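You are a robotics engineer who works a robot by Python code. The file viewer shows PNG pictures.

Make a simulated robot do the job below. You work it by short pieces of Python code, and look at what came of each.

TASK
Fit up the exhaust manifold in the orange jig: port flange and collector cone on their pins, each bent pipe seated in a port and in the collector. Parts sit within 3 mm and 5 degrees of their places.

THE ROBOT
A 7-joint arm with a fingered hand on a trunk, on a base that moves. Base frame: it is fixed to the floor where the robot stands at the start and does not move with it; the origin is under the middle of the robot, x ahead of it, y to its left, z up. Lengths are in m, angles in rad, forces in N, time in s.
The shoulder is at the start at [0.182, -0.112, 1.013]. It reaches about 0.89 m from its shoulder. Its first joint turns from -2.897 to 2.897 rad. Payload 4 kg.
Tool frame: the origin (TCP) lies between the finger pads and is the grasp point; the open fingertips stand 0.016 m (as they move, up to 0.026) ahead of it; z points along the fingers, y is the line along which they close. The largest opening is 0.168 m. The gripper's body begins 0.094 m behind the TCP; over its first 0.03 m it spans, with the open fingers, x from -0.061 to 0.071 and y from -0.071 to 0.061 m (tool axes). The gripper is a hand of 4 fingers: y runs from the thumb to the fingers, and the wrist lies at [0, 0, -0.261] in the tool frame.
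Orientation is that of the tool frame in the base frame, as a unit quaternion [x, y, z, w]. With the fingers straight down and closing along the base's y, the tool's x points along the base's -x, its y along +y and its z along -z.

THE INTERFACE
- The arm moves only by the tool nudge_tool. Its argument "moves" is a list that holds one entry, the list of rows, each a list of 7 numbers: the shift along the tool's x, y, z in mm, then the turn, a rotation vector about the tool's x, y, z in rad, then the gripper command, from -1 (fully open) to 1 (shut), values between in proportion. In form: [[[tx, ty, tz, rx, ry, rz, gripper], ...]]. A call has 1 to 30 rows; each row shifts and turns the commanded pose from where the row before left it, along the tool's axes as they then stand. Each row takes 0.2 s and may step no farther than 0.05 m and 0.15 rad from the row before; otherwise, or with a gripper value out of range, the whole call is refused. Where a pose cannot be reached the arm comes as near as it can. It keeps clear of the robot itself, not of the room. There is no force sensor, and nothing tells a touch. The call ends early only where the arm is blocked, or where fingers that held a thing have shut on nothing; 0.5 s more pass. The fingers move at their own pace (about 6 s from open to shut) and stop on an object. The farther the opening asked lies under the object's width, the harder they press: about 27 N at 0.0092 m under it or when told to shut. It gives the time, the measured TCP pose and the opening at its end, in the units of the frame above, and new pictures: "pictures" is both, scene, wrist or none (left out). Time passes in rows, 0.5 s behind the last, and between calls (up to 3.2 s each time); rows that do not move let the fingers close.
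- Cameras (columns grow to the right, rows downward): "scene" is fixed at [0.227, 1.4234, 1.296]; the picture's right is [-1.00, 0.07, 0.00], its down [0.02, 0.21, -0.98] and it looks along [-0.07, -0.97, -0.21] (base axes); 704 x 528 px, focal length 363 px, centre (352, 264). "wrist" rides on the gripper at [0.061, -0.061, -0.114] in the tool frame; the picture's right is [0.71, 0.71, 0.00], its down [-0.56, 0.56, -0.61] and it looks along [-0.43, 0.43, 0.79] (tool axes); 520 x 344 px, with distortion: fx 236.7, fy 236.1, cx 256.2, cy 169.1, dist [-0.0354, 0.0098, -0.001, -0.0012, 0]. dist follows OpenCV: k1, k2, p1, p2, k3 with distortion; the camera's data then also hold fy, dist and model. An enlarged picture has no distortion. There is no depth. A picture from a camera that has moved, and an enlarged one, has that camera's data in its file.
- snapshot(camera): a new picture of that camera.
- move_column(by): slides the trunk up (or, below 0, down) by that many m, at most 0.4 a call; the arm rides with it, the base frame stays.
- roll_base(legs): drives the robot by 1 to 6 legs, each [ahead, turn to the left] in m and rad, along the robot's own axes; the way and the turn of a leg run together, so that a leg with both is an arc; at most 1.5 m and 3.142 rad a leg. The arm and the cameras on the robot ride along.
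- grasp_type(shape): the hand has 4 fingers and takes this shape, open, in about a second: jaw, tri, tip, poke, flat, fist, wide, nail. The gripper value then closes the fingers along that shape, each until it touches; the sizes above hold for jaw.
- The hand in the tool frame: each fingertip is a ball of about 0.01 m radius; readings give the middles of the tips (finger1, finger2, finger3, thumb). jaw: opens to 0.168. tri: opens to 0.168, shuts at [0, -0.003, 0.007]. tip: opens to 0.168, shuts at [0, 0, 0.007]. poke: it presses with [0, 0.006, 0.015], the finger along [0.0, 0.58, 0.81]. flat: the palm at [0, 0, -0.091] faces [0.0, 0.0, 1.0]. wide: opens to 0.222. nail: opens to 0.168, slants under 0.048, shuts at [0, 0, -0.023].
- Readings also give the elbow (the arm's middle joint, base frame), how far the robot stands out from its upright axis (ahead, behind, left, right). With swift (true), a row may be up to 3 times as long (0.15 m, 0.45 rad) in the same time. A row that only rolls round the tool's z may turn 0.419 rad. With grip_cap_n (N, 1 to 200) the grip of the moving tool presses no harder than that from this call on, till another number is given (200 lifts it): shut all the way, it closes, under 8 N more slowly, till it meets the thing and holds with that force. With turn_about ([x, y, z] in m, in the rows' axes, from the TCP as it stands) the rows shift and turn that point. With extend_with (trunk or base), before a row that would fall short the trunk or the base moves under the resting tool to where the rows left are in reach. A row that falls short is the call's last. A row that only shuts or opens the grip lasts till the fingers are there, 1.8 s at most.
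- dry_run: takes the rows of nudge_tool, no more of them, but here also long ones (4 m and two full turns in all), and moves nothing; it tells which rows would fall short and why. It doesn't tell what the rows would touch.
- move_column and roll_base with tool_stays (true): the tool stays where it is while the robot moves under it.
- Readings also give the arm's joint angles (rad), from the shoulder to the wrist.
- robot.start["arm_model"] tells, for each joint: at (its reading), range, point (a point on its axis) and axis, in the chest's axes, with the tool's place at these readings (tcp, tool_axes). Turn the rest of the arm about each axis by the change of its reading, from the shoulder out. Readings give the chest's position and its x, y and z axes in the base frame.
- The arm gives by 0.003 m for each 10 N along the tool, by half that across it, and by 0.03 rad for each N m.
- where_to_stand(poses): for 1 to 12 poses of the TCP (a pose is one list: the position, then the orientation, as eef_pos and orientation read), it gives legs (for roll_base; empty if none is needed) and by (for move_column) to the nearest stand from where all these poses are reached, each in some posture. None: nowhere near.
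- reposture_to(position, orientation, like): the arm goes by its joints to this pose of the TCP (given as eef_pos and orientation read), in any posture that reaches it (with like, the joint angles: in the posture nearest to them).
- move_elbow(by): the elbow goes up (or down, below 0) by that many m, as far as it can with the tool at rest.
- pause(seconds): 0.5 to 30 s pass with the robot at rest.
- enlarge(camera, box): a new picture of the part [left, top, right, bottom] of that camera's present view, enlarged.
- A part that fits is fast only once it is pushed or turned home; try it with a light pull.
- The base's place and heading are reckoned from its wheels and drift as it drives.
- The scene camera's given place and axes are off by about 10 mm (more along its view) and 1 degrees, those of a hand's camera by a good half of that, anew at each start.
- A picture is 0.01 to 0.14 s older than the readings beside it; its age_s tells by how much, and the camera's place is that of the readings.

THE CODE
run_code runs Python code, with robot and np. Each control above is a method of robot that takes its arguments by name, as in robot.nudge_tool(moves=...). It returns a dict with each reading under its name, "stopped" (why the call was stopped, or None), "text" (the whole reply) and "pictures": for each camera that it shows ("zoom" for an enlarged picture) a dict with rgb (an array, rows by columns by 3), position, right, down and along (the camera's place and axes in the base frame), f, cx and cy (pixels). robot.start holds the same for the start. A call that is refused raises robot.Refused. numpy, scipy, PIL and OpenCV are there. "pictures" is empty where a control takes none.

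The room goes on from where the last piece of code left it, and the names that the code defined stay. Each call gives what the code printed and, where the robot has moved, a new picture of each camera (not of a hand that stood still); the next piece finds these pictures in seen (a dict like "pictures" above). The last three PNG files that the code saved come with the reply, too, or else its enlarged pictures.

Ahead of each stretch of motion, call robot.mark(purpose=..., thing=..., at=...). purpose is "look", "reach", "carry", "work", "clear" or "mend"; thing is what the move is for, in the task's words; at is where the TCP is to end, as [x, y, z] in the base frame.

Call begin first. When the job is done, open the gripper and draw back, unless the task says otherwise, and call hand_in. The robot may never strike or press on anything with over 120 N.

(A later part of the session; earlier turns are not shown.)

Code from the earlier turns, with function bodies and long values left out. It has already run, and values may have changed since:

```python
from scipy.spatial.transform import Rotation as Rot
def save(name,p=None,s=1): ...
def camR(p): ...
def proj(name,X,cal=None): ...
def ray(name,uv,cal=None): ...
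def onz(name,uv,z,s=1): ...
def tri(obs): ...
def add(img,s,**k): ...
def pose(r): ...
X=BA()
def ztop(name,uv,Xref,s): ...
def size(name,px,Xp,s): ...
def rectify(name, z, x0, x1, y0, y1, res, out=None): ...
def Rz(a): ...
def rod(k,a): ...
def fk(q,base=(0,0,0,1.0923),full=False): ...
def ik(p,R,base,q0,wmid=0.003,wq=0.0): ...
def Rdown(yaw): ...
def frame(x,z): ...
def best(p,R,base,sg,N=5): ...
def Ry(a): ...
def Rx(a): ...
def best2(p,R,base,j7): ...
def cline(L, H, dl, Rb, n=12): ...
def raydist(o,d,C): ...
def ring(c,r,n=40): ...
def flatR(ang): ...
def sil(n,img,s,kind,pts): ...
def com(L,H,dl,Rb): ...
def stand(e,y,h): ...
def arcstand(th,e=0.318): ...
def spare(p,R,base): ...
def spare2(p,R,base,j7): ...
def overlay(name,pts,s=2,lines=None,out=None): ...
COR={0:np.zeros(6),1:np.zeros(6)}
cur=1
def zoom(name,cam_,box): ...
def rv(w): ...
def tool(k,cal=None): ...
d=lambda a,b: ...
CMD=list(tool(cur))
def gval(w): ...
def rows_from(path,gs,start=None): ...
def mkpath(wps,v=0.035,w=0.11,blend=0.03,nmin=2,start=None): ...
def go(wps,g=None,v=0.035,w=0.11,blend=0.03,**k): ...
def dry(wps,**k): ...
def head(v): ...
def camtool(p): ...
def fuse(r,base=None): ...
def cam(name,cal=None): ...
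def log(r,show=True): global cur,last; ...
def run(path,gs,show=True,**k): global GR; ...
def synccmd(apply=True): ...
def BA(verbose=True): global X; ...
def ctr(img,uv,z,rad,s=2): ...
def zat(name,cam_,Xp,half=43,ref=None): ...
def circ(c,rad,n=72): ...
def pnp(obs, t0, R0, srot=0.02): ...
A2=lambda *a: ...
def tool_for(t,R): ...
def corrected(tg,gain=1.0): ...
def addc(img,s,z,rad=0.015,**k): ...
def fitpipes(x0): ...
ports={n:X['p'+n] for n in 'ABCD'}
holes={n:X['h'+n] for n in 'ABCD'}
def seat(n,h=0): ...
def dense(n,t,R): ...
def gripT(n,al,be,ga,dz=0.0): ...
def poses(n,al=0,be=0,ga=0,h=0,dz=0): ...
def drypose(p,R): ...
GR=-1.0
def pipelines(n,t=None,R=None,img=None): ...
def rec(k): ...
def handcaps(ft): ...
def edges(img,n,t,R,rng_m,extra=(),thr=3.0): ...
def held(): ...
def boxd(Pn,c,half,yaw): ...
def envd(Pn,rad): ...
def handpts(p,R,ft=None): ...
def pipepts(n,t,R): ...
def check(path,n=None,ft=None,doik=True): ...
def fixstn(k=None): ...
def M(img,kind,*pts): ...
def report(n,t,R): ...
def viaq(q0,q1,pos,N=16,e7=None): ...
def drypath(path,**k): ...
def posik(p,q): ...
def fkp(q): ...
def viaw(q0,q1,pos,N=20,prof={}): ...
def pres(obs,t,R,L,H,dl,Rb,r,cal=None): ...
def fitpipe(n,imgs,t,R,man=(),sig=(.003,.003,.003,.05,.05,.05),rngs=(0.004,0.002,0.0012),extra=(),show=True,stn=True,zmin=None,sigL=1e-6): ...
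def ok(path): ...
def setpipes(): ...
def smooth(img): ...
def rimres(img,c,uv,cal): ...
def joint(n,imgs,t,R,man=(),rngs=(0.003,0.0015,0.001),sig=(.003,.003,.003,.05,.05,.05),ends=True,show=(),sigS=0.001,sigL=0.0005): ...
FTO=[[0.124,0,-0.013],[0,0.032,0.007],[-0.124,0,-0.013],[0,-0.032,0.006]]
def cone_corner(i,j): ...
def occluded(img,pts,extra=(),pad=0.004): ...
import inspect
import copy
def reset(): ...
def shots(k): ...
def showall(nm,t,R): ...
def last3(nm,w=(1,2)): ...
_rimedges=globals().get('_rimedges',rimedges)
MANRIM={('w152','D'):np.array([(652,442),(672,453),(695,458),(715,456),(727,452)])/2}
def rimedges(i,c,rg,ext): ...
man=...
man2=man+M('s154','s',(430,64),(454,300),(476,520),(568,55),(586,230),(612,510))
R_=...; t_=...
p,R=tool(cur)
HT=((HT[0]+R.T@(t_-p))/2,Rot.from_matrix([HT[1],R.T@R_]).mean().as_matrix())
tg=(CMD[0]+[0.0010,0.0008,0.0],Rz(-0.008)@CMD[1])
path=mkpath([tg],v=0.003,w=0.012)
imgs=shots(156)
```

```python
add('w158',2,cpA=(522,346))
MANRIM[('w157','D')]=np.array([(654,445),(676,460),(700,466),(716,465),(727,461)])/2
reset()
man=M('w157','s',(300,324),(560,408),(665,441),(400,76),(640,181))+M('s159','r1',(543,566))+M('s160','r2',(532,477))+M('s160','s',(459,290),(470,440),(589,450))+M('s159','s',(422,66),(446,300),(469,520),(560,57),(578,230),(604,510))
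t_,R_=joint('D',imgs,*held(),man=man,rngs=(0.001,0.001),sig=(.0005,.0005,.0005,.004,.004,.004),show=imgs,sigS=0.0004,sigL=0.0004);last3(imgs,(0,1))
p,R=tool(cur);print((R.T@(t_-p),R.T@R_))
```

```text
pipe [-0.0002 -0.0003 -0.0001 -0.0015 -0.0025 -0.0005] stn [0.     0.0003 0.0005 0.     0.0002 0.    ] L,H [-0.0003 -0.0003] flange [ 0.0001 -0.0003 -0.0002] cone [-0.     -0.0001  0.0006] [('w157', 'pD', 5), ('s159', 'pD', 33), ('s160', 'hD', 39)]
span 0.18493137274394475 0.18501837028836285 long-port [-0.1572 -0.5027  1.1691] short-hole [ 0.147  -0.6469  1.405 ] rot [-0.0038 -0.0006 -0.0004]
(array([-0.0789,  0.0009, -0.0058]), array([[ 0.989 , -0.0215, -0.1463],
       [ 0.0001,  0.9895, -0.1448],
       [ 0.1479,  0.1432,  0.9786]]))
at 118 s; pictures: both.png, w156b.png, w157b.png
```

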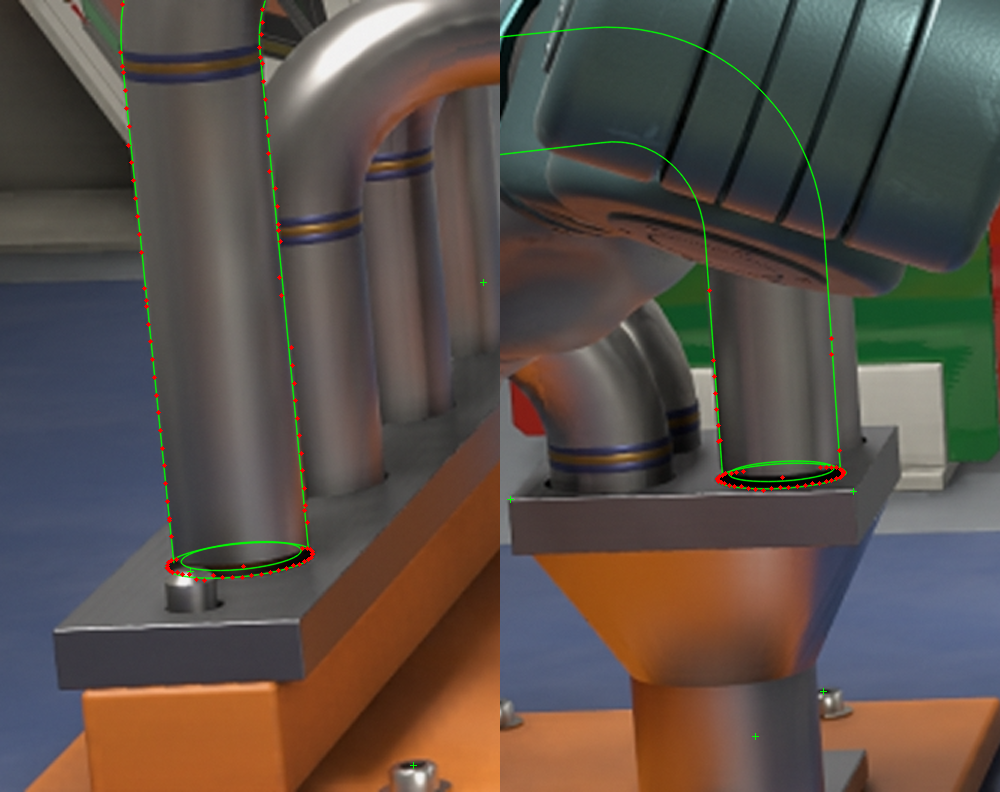

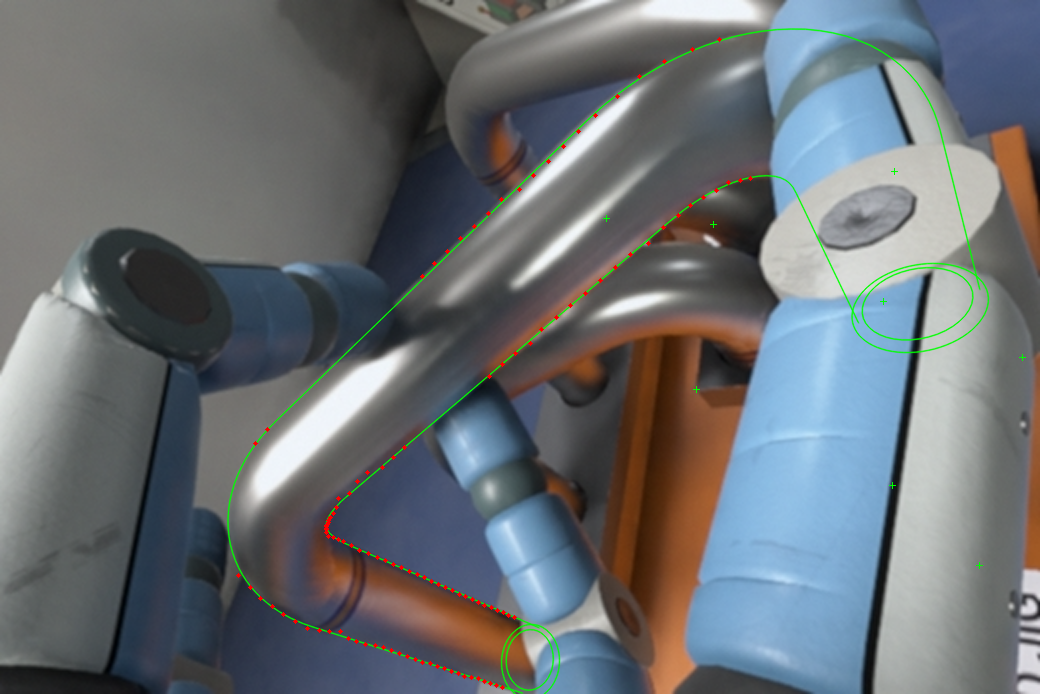

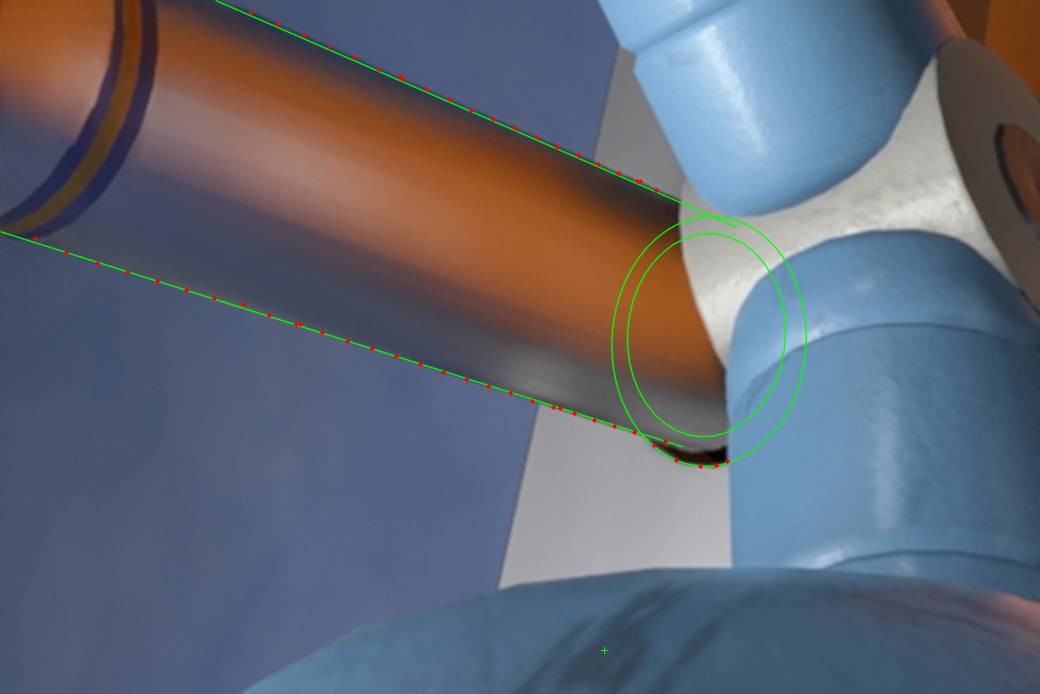

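```python
HT=(R.T@(t_-p),R.T@R_);ports0=copy.deepcopy(ports);holes0=copy.deepcopy(holes)
c0=CMD[0].copy()
path=[(c0+d,CMD[1]) for d in ([0,0.0003,-0.0006],[0,0.0004,-0.002],[0,0.0004,-0.004],[0,0.0004,-0.0055])]
run(path,[GR]*len(path))
imgs=shots(161);showall(imgs,*held());last3(imgs,(0,1))
```

```text
stn 50 stopped None t=119.3 eef_pos=[0.7107, -0.0088, 1.0675] orientation=[-0.253, 0.714, -0.621, 0.203] width=0.0272 fingertips=[[0.0999, 0.0005, 0.0039], [0.0002, 0.0202, 0.0048], [-0.0972, 0.0001, 0.0051], [0.0001, -0.0199, 0.005]] joint angles=[-1.847, 1.803, 0.461, 2.332, 1.288, -0.302, -2.018] chest position=[0.303, 0.0355, 1.0929] trunk travel left (down, up)=[-0.577, 0.013]
  fused-cmd [ 0.0257 -1.4388 -1.9601] [-0.0004  0.0043  0.0003] read-fused [0.3625 0.7229 0.9064]
at 119 s; pictures: scene, wrist, both.png, w161b.png, w162b.png
```

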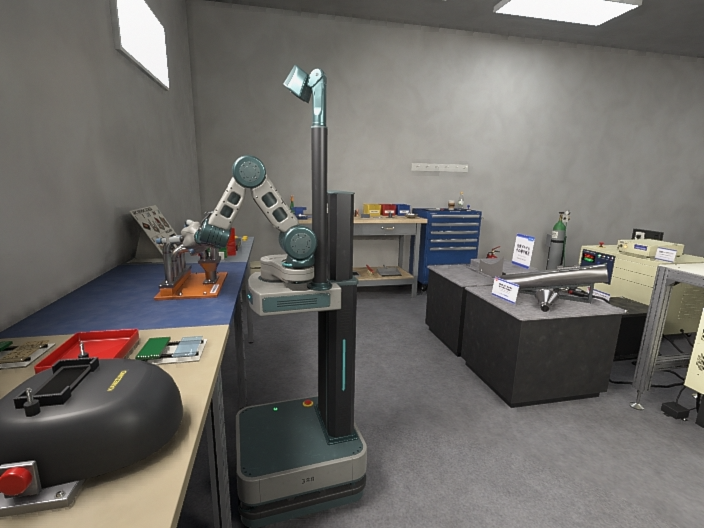

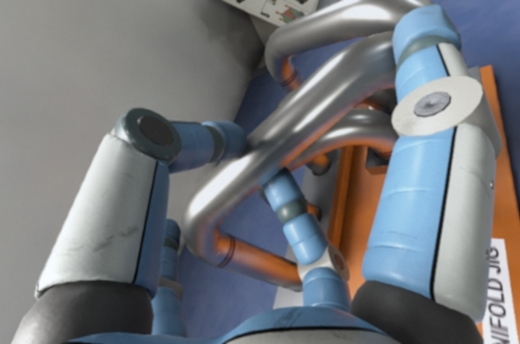

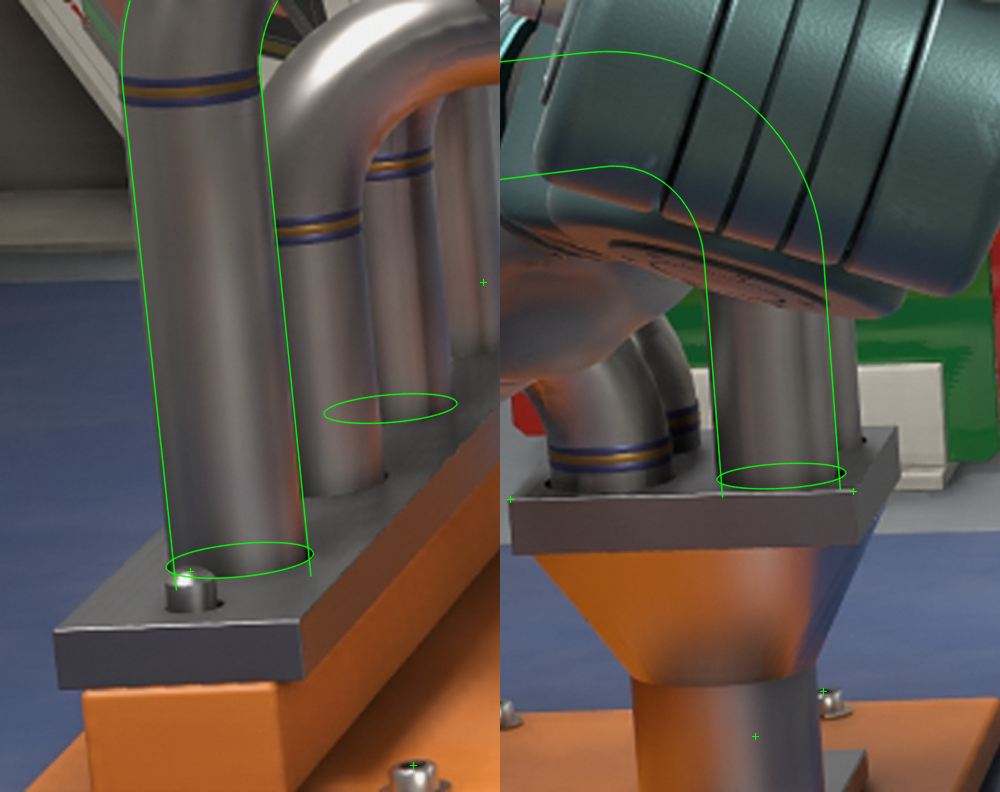

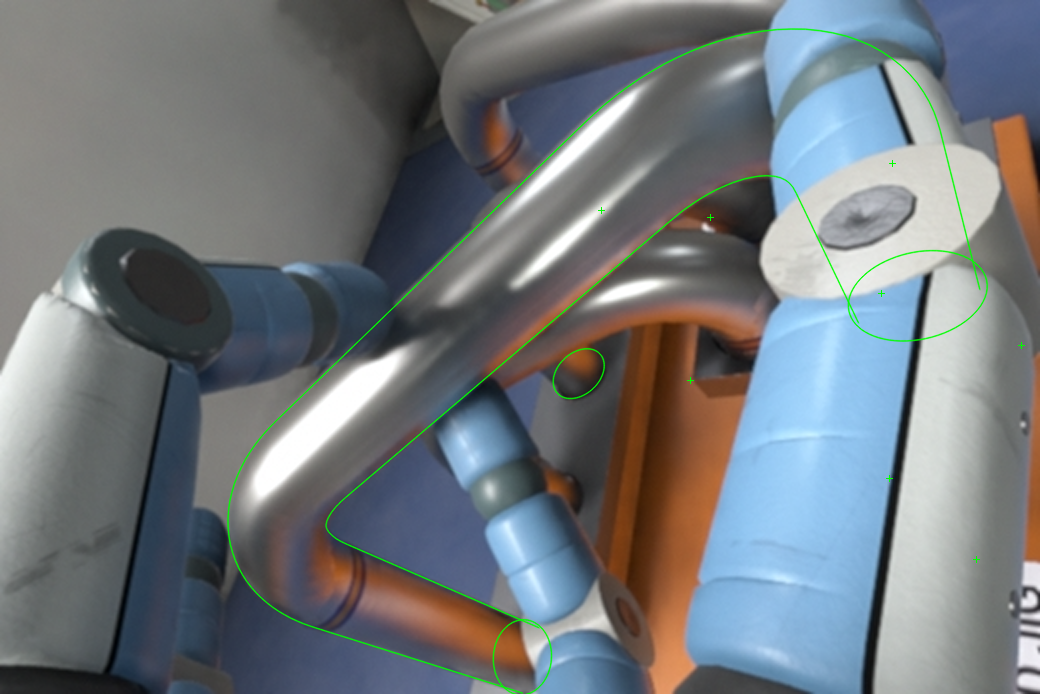

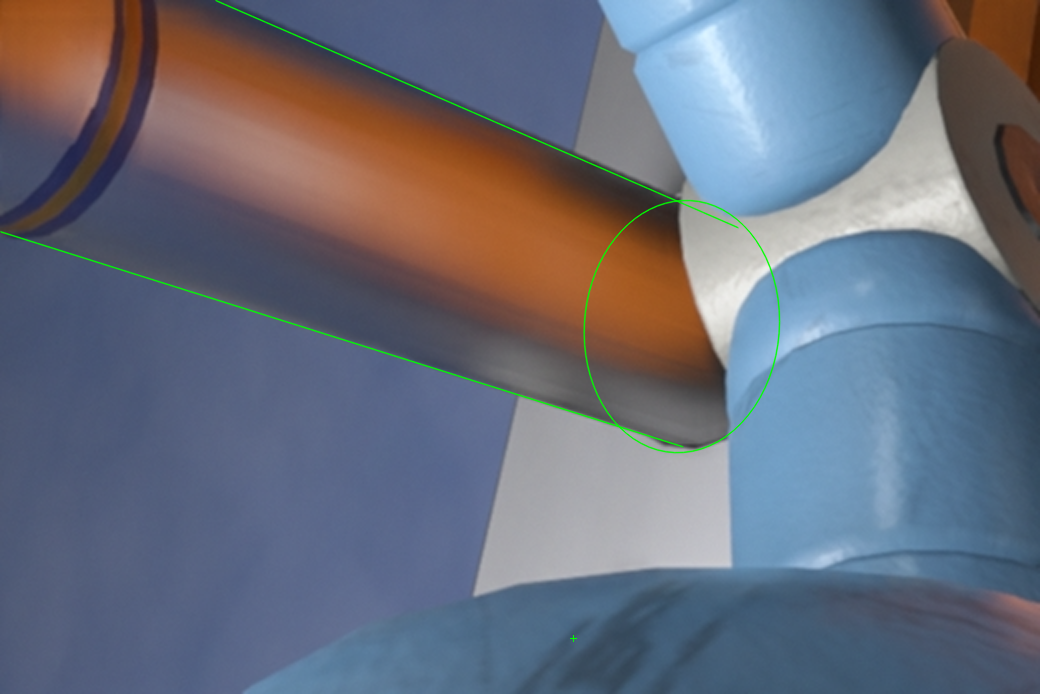

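```python
c0=CMD[0].copy()
path=[(c0+[0,0,-d],CMD[1]) for d in (0.0015,0.0045,0.0075,0.0097,0.0108)]
run(path,[GR]*len(path))
imgs=shots(166);showall(imgs,*seat('D'))
t_,R_=fitpipe('D',[imgs[0],imgs[1],imgs[3],imgs[4]],*held(),rngs=(0.0015,0.001),sig=(.001,.001,.001,.01,.01,.01),zmin=1,show=False);report('D',t_,R_)
last3(imgs,(0,1))
```

```text
stn 51 stopped None t=120.8 eef_pos=[0.71, -0.0085, 1.0571] orientation=[-0.253, 0.714, -0.621, 0.203] width=0.0272 fingertips=[[0.0999, 0.0005, 0.0039], [0.0002, 0.0202, 0.0048], [-0.0972, 0.0001, 0.0051], [0.0001, -0.0199, 0.005]] joint angles=[-1.848, 1.799, 0.501, 2.334, 1.304, -0.309, -1.972] chest position=[0.303, 0.0354, 1.0929] trunk travel left (down, up)=[-0.577, 0.013]
  fused-cmd [-0.5566 -0.7761 -0.6826] [-0.0002  0.0027 -0.0002] read-fused [0.2448 0.3602 0.0289]
fit D [-0.0005  0.0001  0.0002  0.0004  0.0014 -0.0021  0.0006  0.0003  0.0001  0.0001 -0.0001  0.     -0.      0.    ] sd [0.0003 0.0004 0.0006 0.0029 0.0026 0.0024] n 239 med 0.21126081569102298
long end off [-0.2897  0.586  -1.4116] short end off [ 0.1438  0.4913 -0.65  ] rot(pipe axes) [-0.0042 -0.0008 -0.0041]
at 121 s; pictures: scene, wrist, both.png, w166b.png, w167b.png
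```

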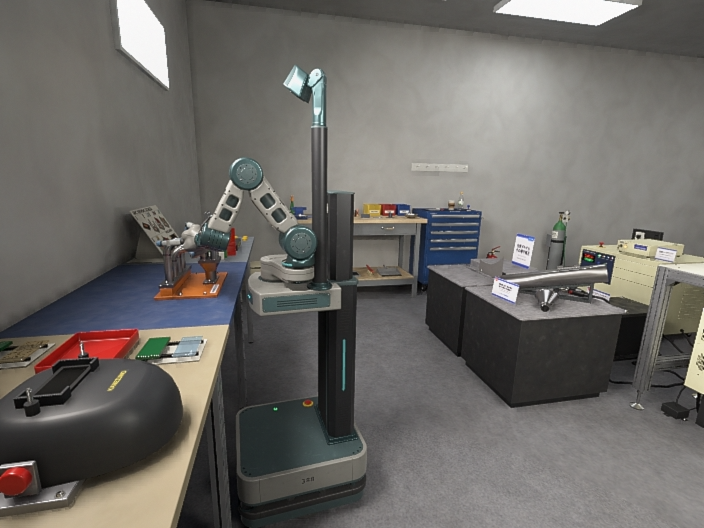

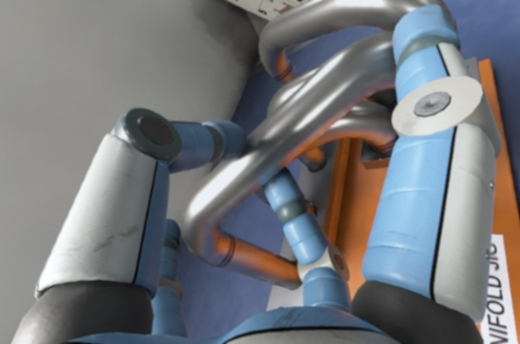

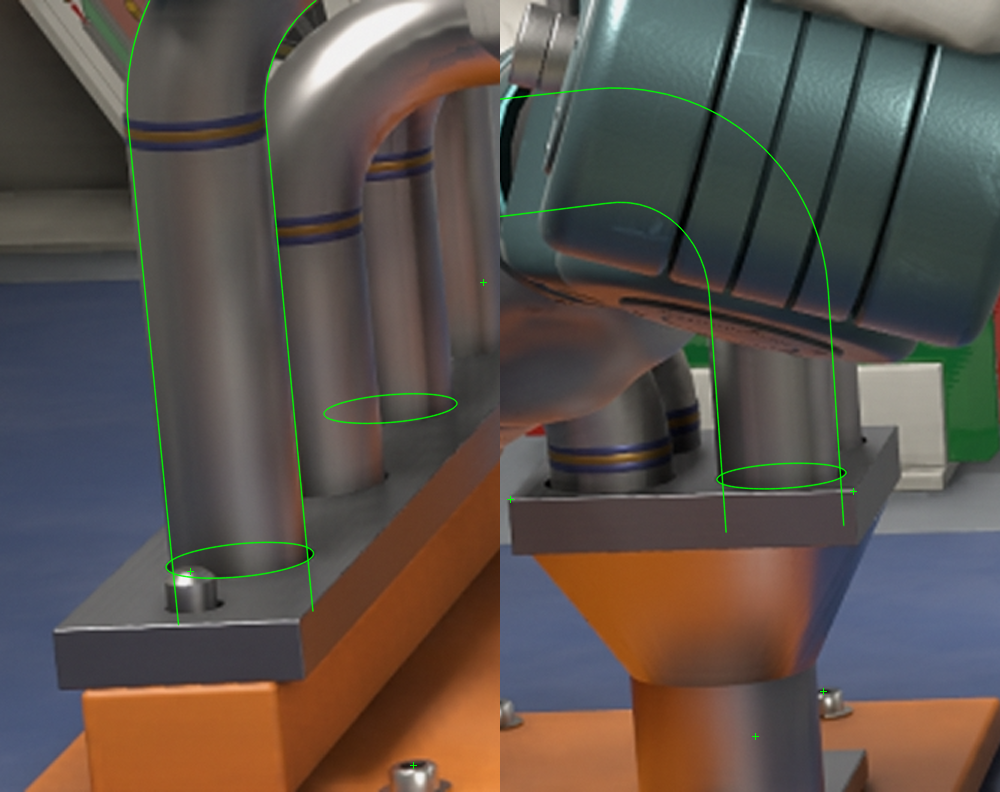

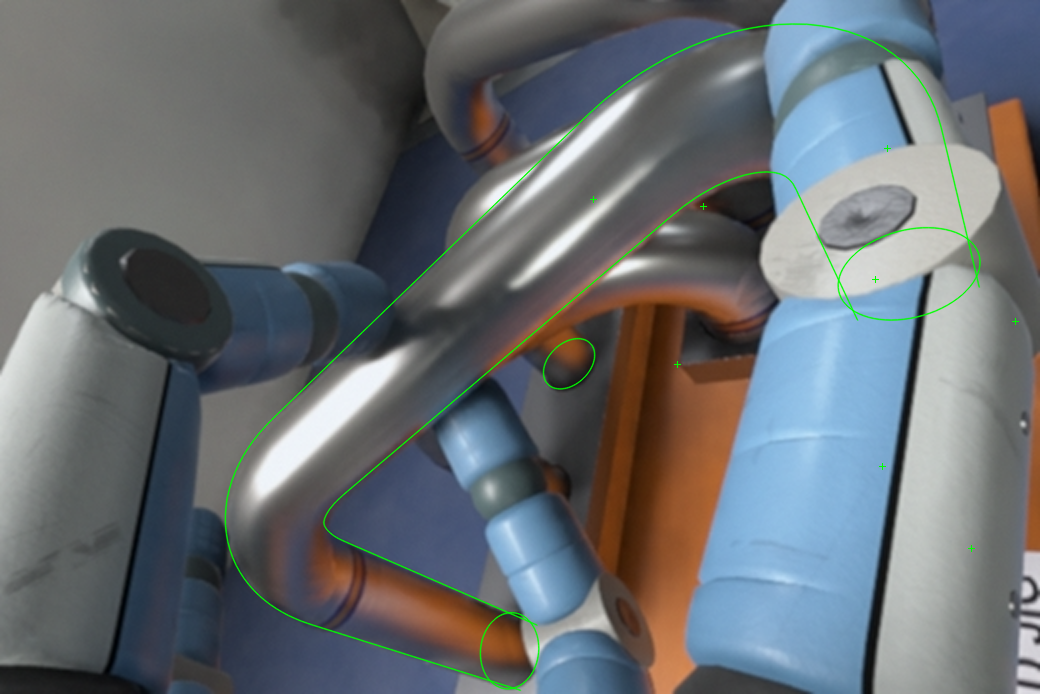

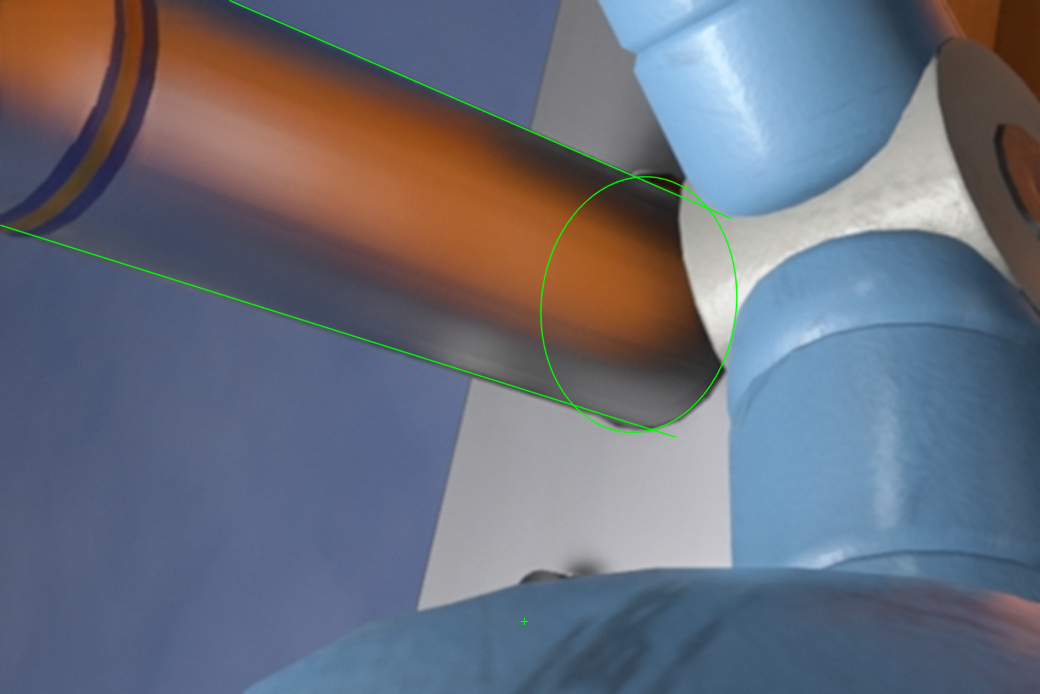

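```python
placed=['C','B','A','D']
back=(CMD[0]-CMD[1][:,2]*0.045,CMD[1]@Rx(-0.06))
q0=np.array(last['joint angles'])
up=(back[0]+[-0.005,0.035,0.10],CMD[1]@Rx(-0.35))
path=mkpath([back,up],v=0.018,w=0.08,blend=0.012)
check([tuple(CMD)]+path,ft=FTO);ok(path)
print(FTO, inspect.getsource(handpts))
```

```text
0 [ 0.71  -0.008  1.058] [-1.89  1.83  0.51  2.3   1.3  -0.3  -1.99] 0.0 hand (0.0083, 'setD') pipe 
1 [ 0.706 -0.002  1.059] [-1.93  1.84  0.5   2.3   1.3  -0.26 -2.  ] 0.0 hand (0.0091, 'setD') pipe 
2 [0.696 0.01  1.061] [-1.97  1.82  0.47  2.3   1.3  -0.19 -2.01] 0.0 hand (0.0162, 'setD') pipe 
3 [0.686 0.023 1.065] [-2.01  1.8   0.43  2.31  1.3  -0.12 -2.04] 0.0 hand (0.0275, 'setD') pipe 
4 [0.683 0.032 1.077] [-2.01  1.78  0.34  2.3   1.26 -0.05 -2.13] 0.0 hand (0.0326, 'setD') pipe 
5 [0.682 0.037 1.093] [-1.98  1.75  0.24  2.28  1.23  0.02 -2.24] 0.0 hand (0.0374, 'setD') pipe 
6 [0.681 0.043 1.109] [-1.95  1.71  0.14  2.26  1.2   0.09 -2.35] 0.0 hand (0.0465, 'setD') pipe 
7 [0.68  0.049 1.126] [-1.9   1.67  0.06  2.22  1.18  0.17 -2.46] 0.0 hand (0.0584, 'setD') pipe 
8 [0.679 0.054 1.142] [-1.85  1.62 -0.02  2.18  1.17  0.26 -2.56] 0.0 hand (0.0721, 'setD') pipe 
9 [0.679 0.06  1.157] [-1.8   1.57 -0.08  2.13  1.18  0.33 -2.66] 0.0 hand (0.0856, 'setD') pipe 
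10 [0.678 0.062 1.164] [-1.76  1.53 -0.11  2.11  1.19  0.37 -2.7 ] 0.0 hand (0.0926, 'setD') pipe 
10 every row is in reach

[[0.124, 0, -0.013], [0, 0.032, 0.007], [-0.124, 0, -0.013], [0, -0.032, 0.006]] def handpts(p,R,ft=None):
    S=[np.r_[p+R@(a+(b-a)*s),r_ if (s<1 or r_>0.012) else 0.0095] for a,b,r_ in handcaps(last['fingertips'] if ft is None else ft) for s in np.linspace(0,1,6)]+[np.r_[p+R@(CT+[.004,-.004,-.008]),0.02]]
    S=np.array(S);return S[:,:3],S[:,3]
at 121 s; pictures: scene, wrist
```

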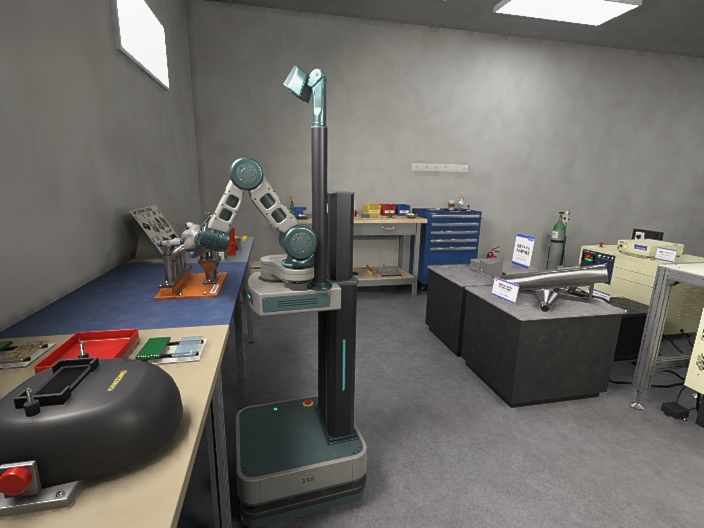

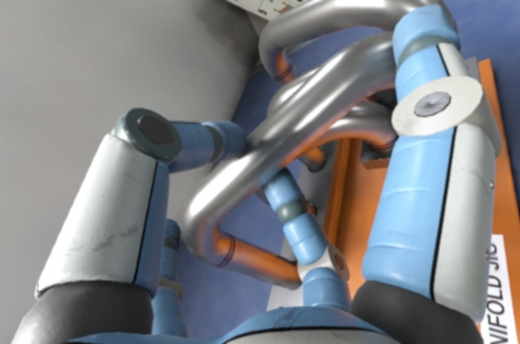

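```python
FTW=[[0.124,0,-0.013],[0,0.094,0.007],[-0.124,0,-0.013],[0,-0.094,0.007]]
cl=[envd(*handpts(p,R,FTW)) for p,R in path];print(cl)
robot.mark(purpose='clear',thing='bent pipe (left outer)',at=[float(v) for v in up[0]])
g=gval(0.046)
gs=[g]+[g if (i<6 or cl[i][0]<0.03) else -1.0 for i in range(len(path))];print(gs)
run([tuple(CMD)]+path,gs)
zat('s171','scene',np.array([0.72,-0.03,0.975]),52)
overlay('s171',{},s=1.5,lines=[l for n in 'ACD' for l in pipelines(n,*seat(n),'s171')[:2]])
zat('s172','scene',np.array([0.72,-0.03,0.975]),52);save('s172',s=1.5)
```

```text
[(0.0308, 'setD'), (0.0406, 'setD'), (0.0531, 'setD'), (0.0653, 'setD'), (0.0726, 'setD'), (0.0718, 'setD'), (0.0748, 'setD'), (0.0814, 'setD'), (0.0901, 'setD'), (0.0952, 'setD')]
[0.45238095238095244, 0.45238095238095244, 0.45238095238095244, 0.45238095238095244, 0.45238095238095244, 0.45238095238095244, 0.45238095238095244, -1.0, -1.0, -1.0, -1.0]
stn 52 stopped None t=124.2 eef_pos=[0.677, 0.0614, 1.1646] orientation=[-0.284, 0.811, -0.486, 0.156] width=0.167 fingertips=[[0.1244, -0.0002, -0.0115], [-0.0005, 0.093, 0.0065], [-0.1246, -0.0005, -0.0121], [-0.0002, -0.0942, 0.0053]] joint angles=[-1.73, 1.501, -0.127, 2.129, 1.187, 0.375, -2.714] chest position=[0.303, 0.0345, 1.0939] trunk travel left (down, up)=[-0.577, 0.013]
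  fused-cmd [-0.4456 -1.752   0.5227] [-0.0001  0.0041 -0.0011] read-fused [-0.7128  0.9577 -0.2439]
at 124 s; pictures: scene, wrist, s171.png, s172.png
```

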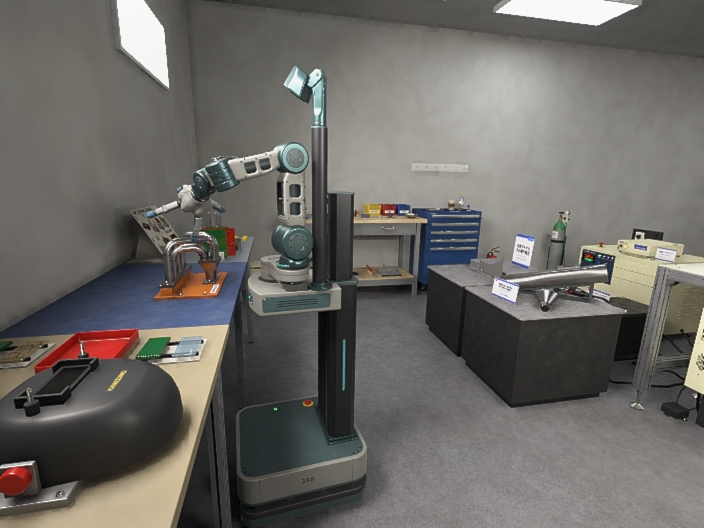

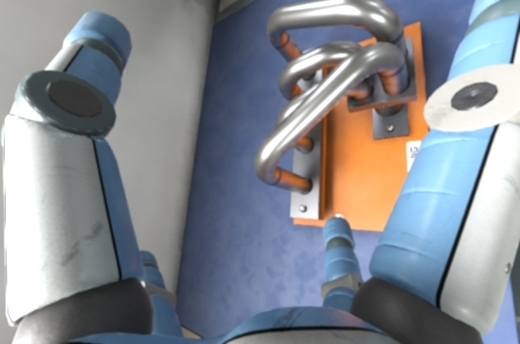

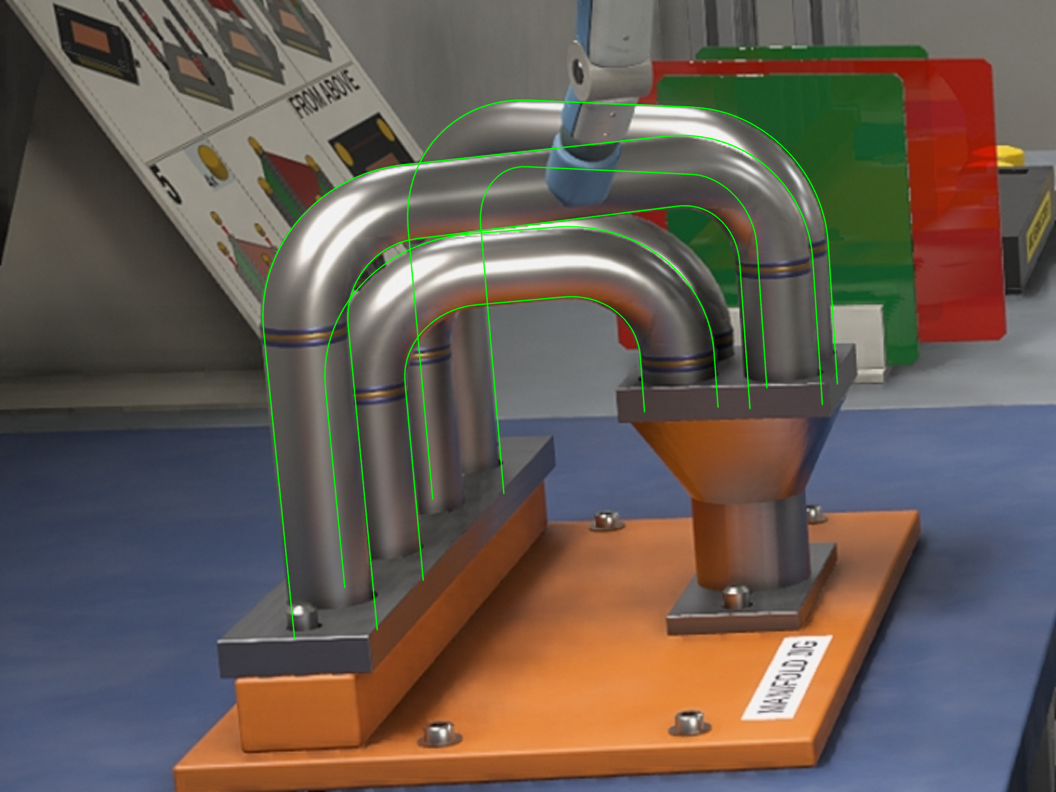

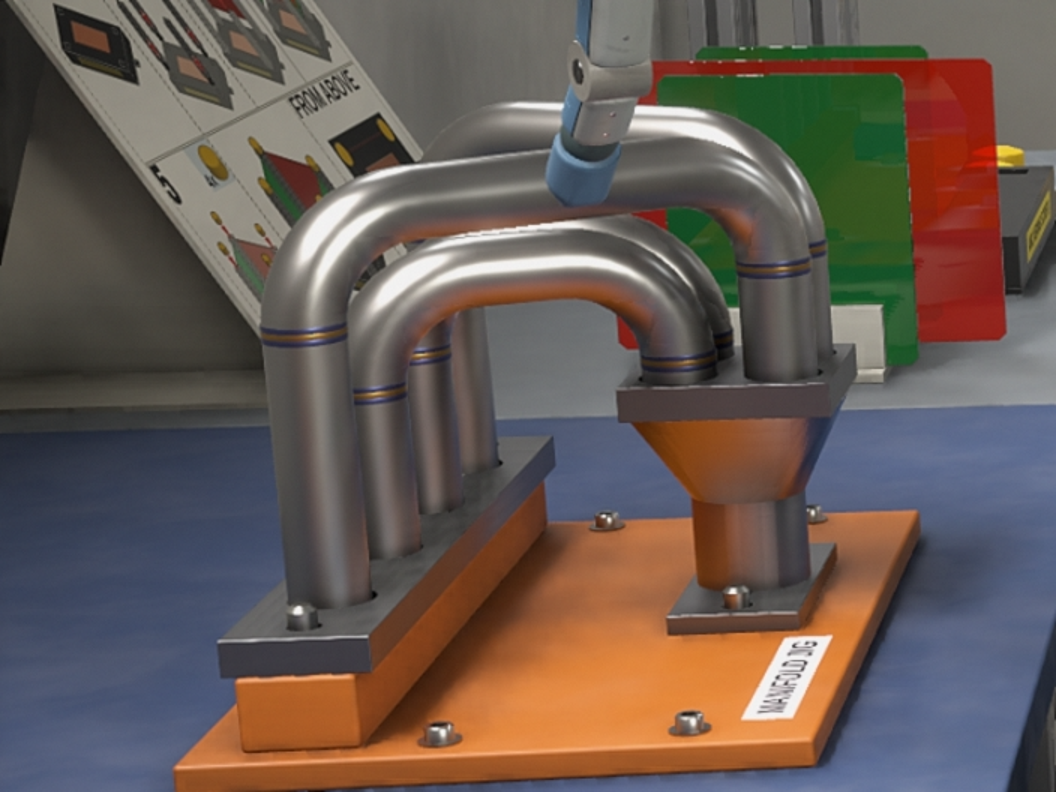

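```python
zoom('w173','wrist',[170,0,510,226]);zoom('w174','wrist',[310,40,460,140]);zoom('w175','wrist',[230,125,380,225])
zat('s176','scene',np.array([0.76,0.03,0.99]),36);zat('s177','scene',np.array([0.67,-0.06,1.01]),36)
t_,R_=fitpipe('D',['w173','s176','s177'],*seat('D'),rngs=(0.0015,0.001),sig=(.002,.002,.002,.02,.02,.02),zmin=1,show=False);report('D',t_,R_)
overlay('w173',{m:X[m] for m in X if m[:2] in('sc','fp','cp')},s=2,lines=[l for n in 'ABCD' for l in pipelines(n,*seat(n),'w173')[:2]])
save('w174',s=2);save('w175',s=2)
```

```text
fit D [-0.0005  0.0004  0.0001 -0.0002 -0.0053  0.0032  0.0006  0.0003  0.0001  0.0001 -0.0001  0.0003 -0.      0.    ] sd [0.0003 0.0001 0.0007 0.0029 0.0016 0.0015] n 441 med 0.1919172487773249
long end off [ 0.3992  0.9523 -0.1871] short end off [ 0.9888  0.1386 -0.7822] rot(pipe axes) [-0.0002 -0.0053  0.0032]
at 124 s; pictures: w173.png, w174.png, w175.png
```

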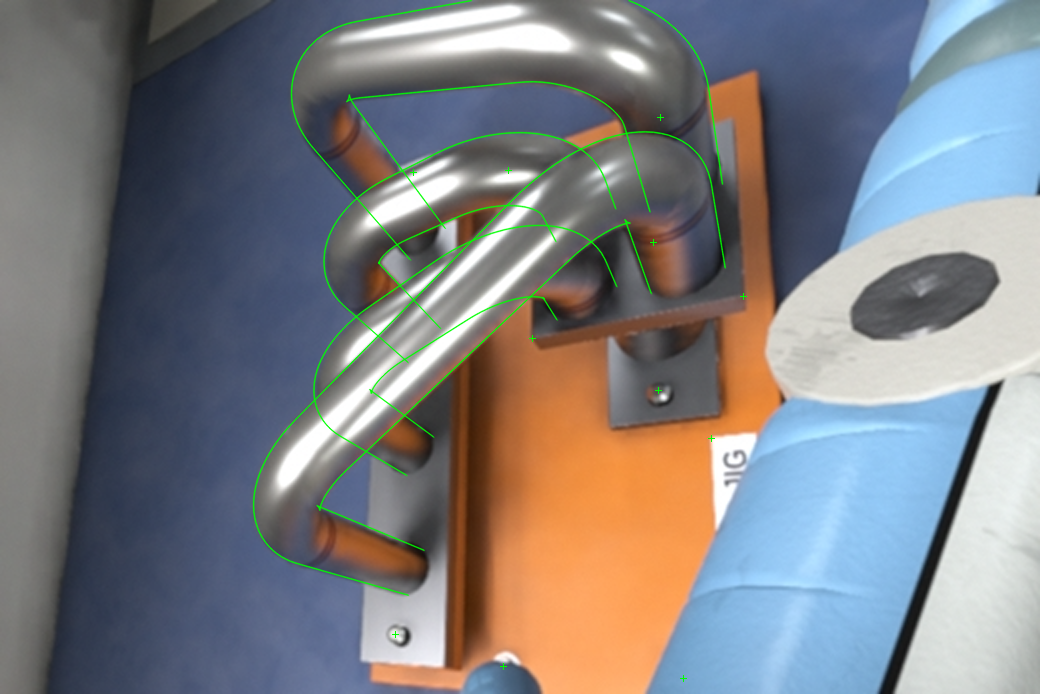

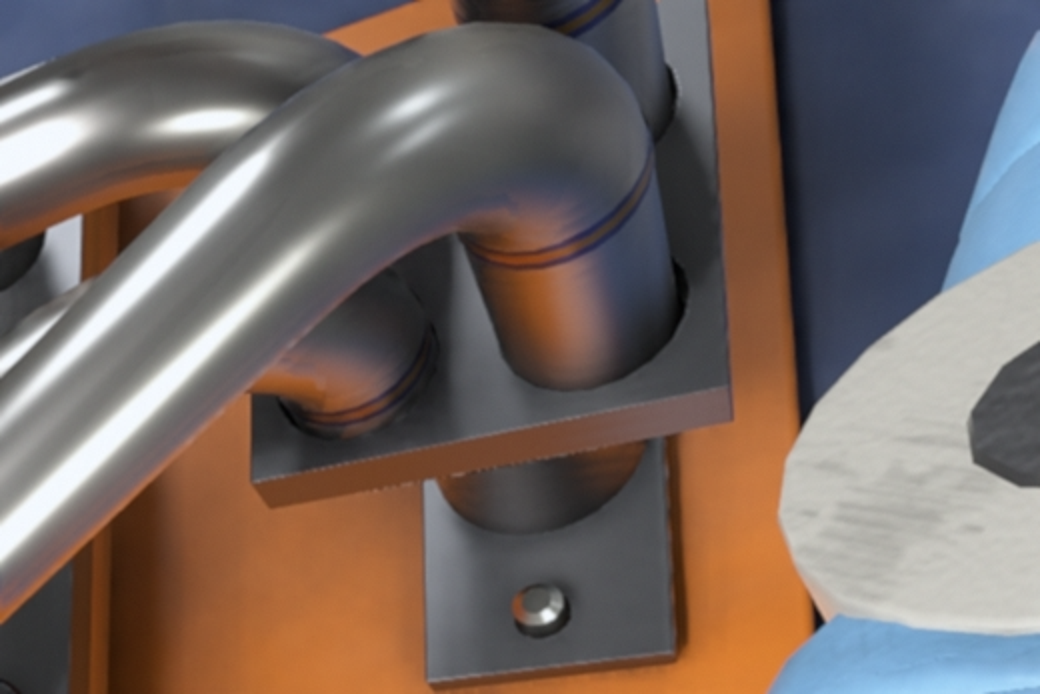

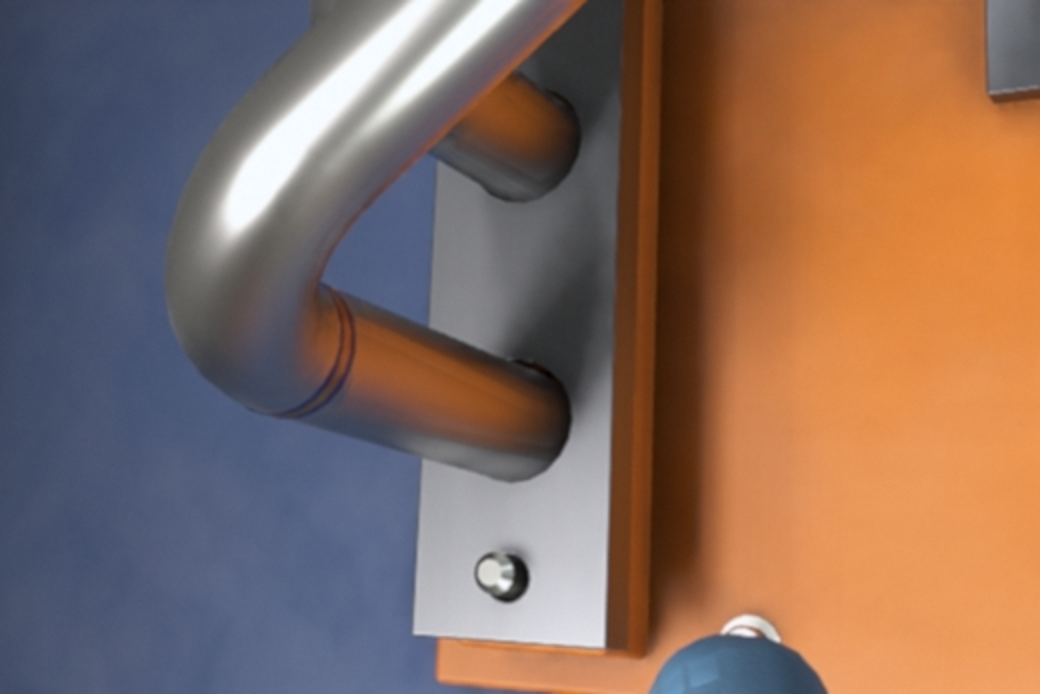

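Request:
hand_in()

```text
Handed in.
```

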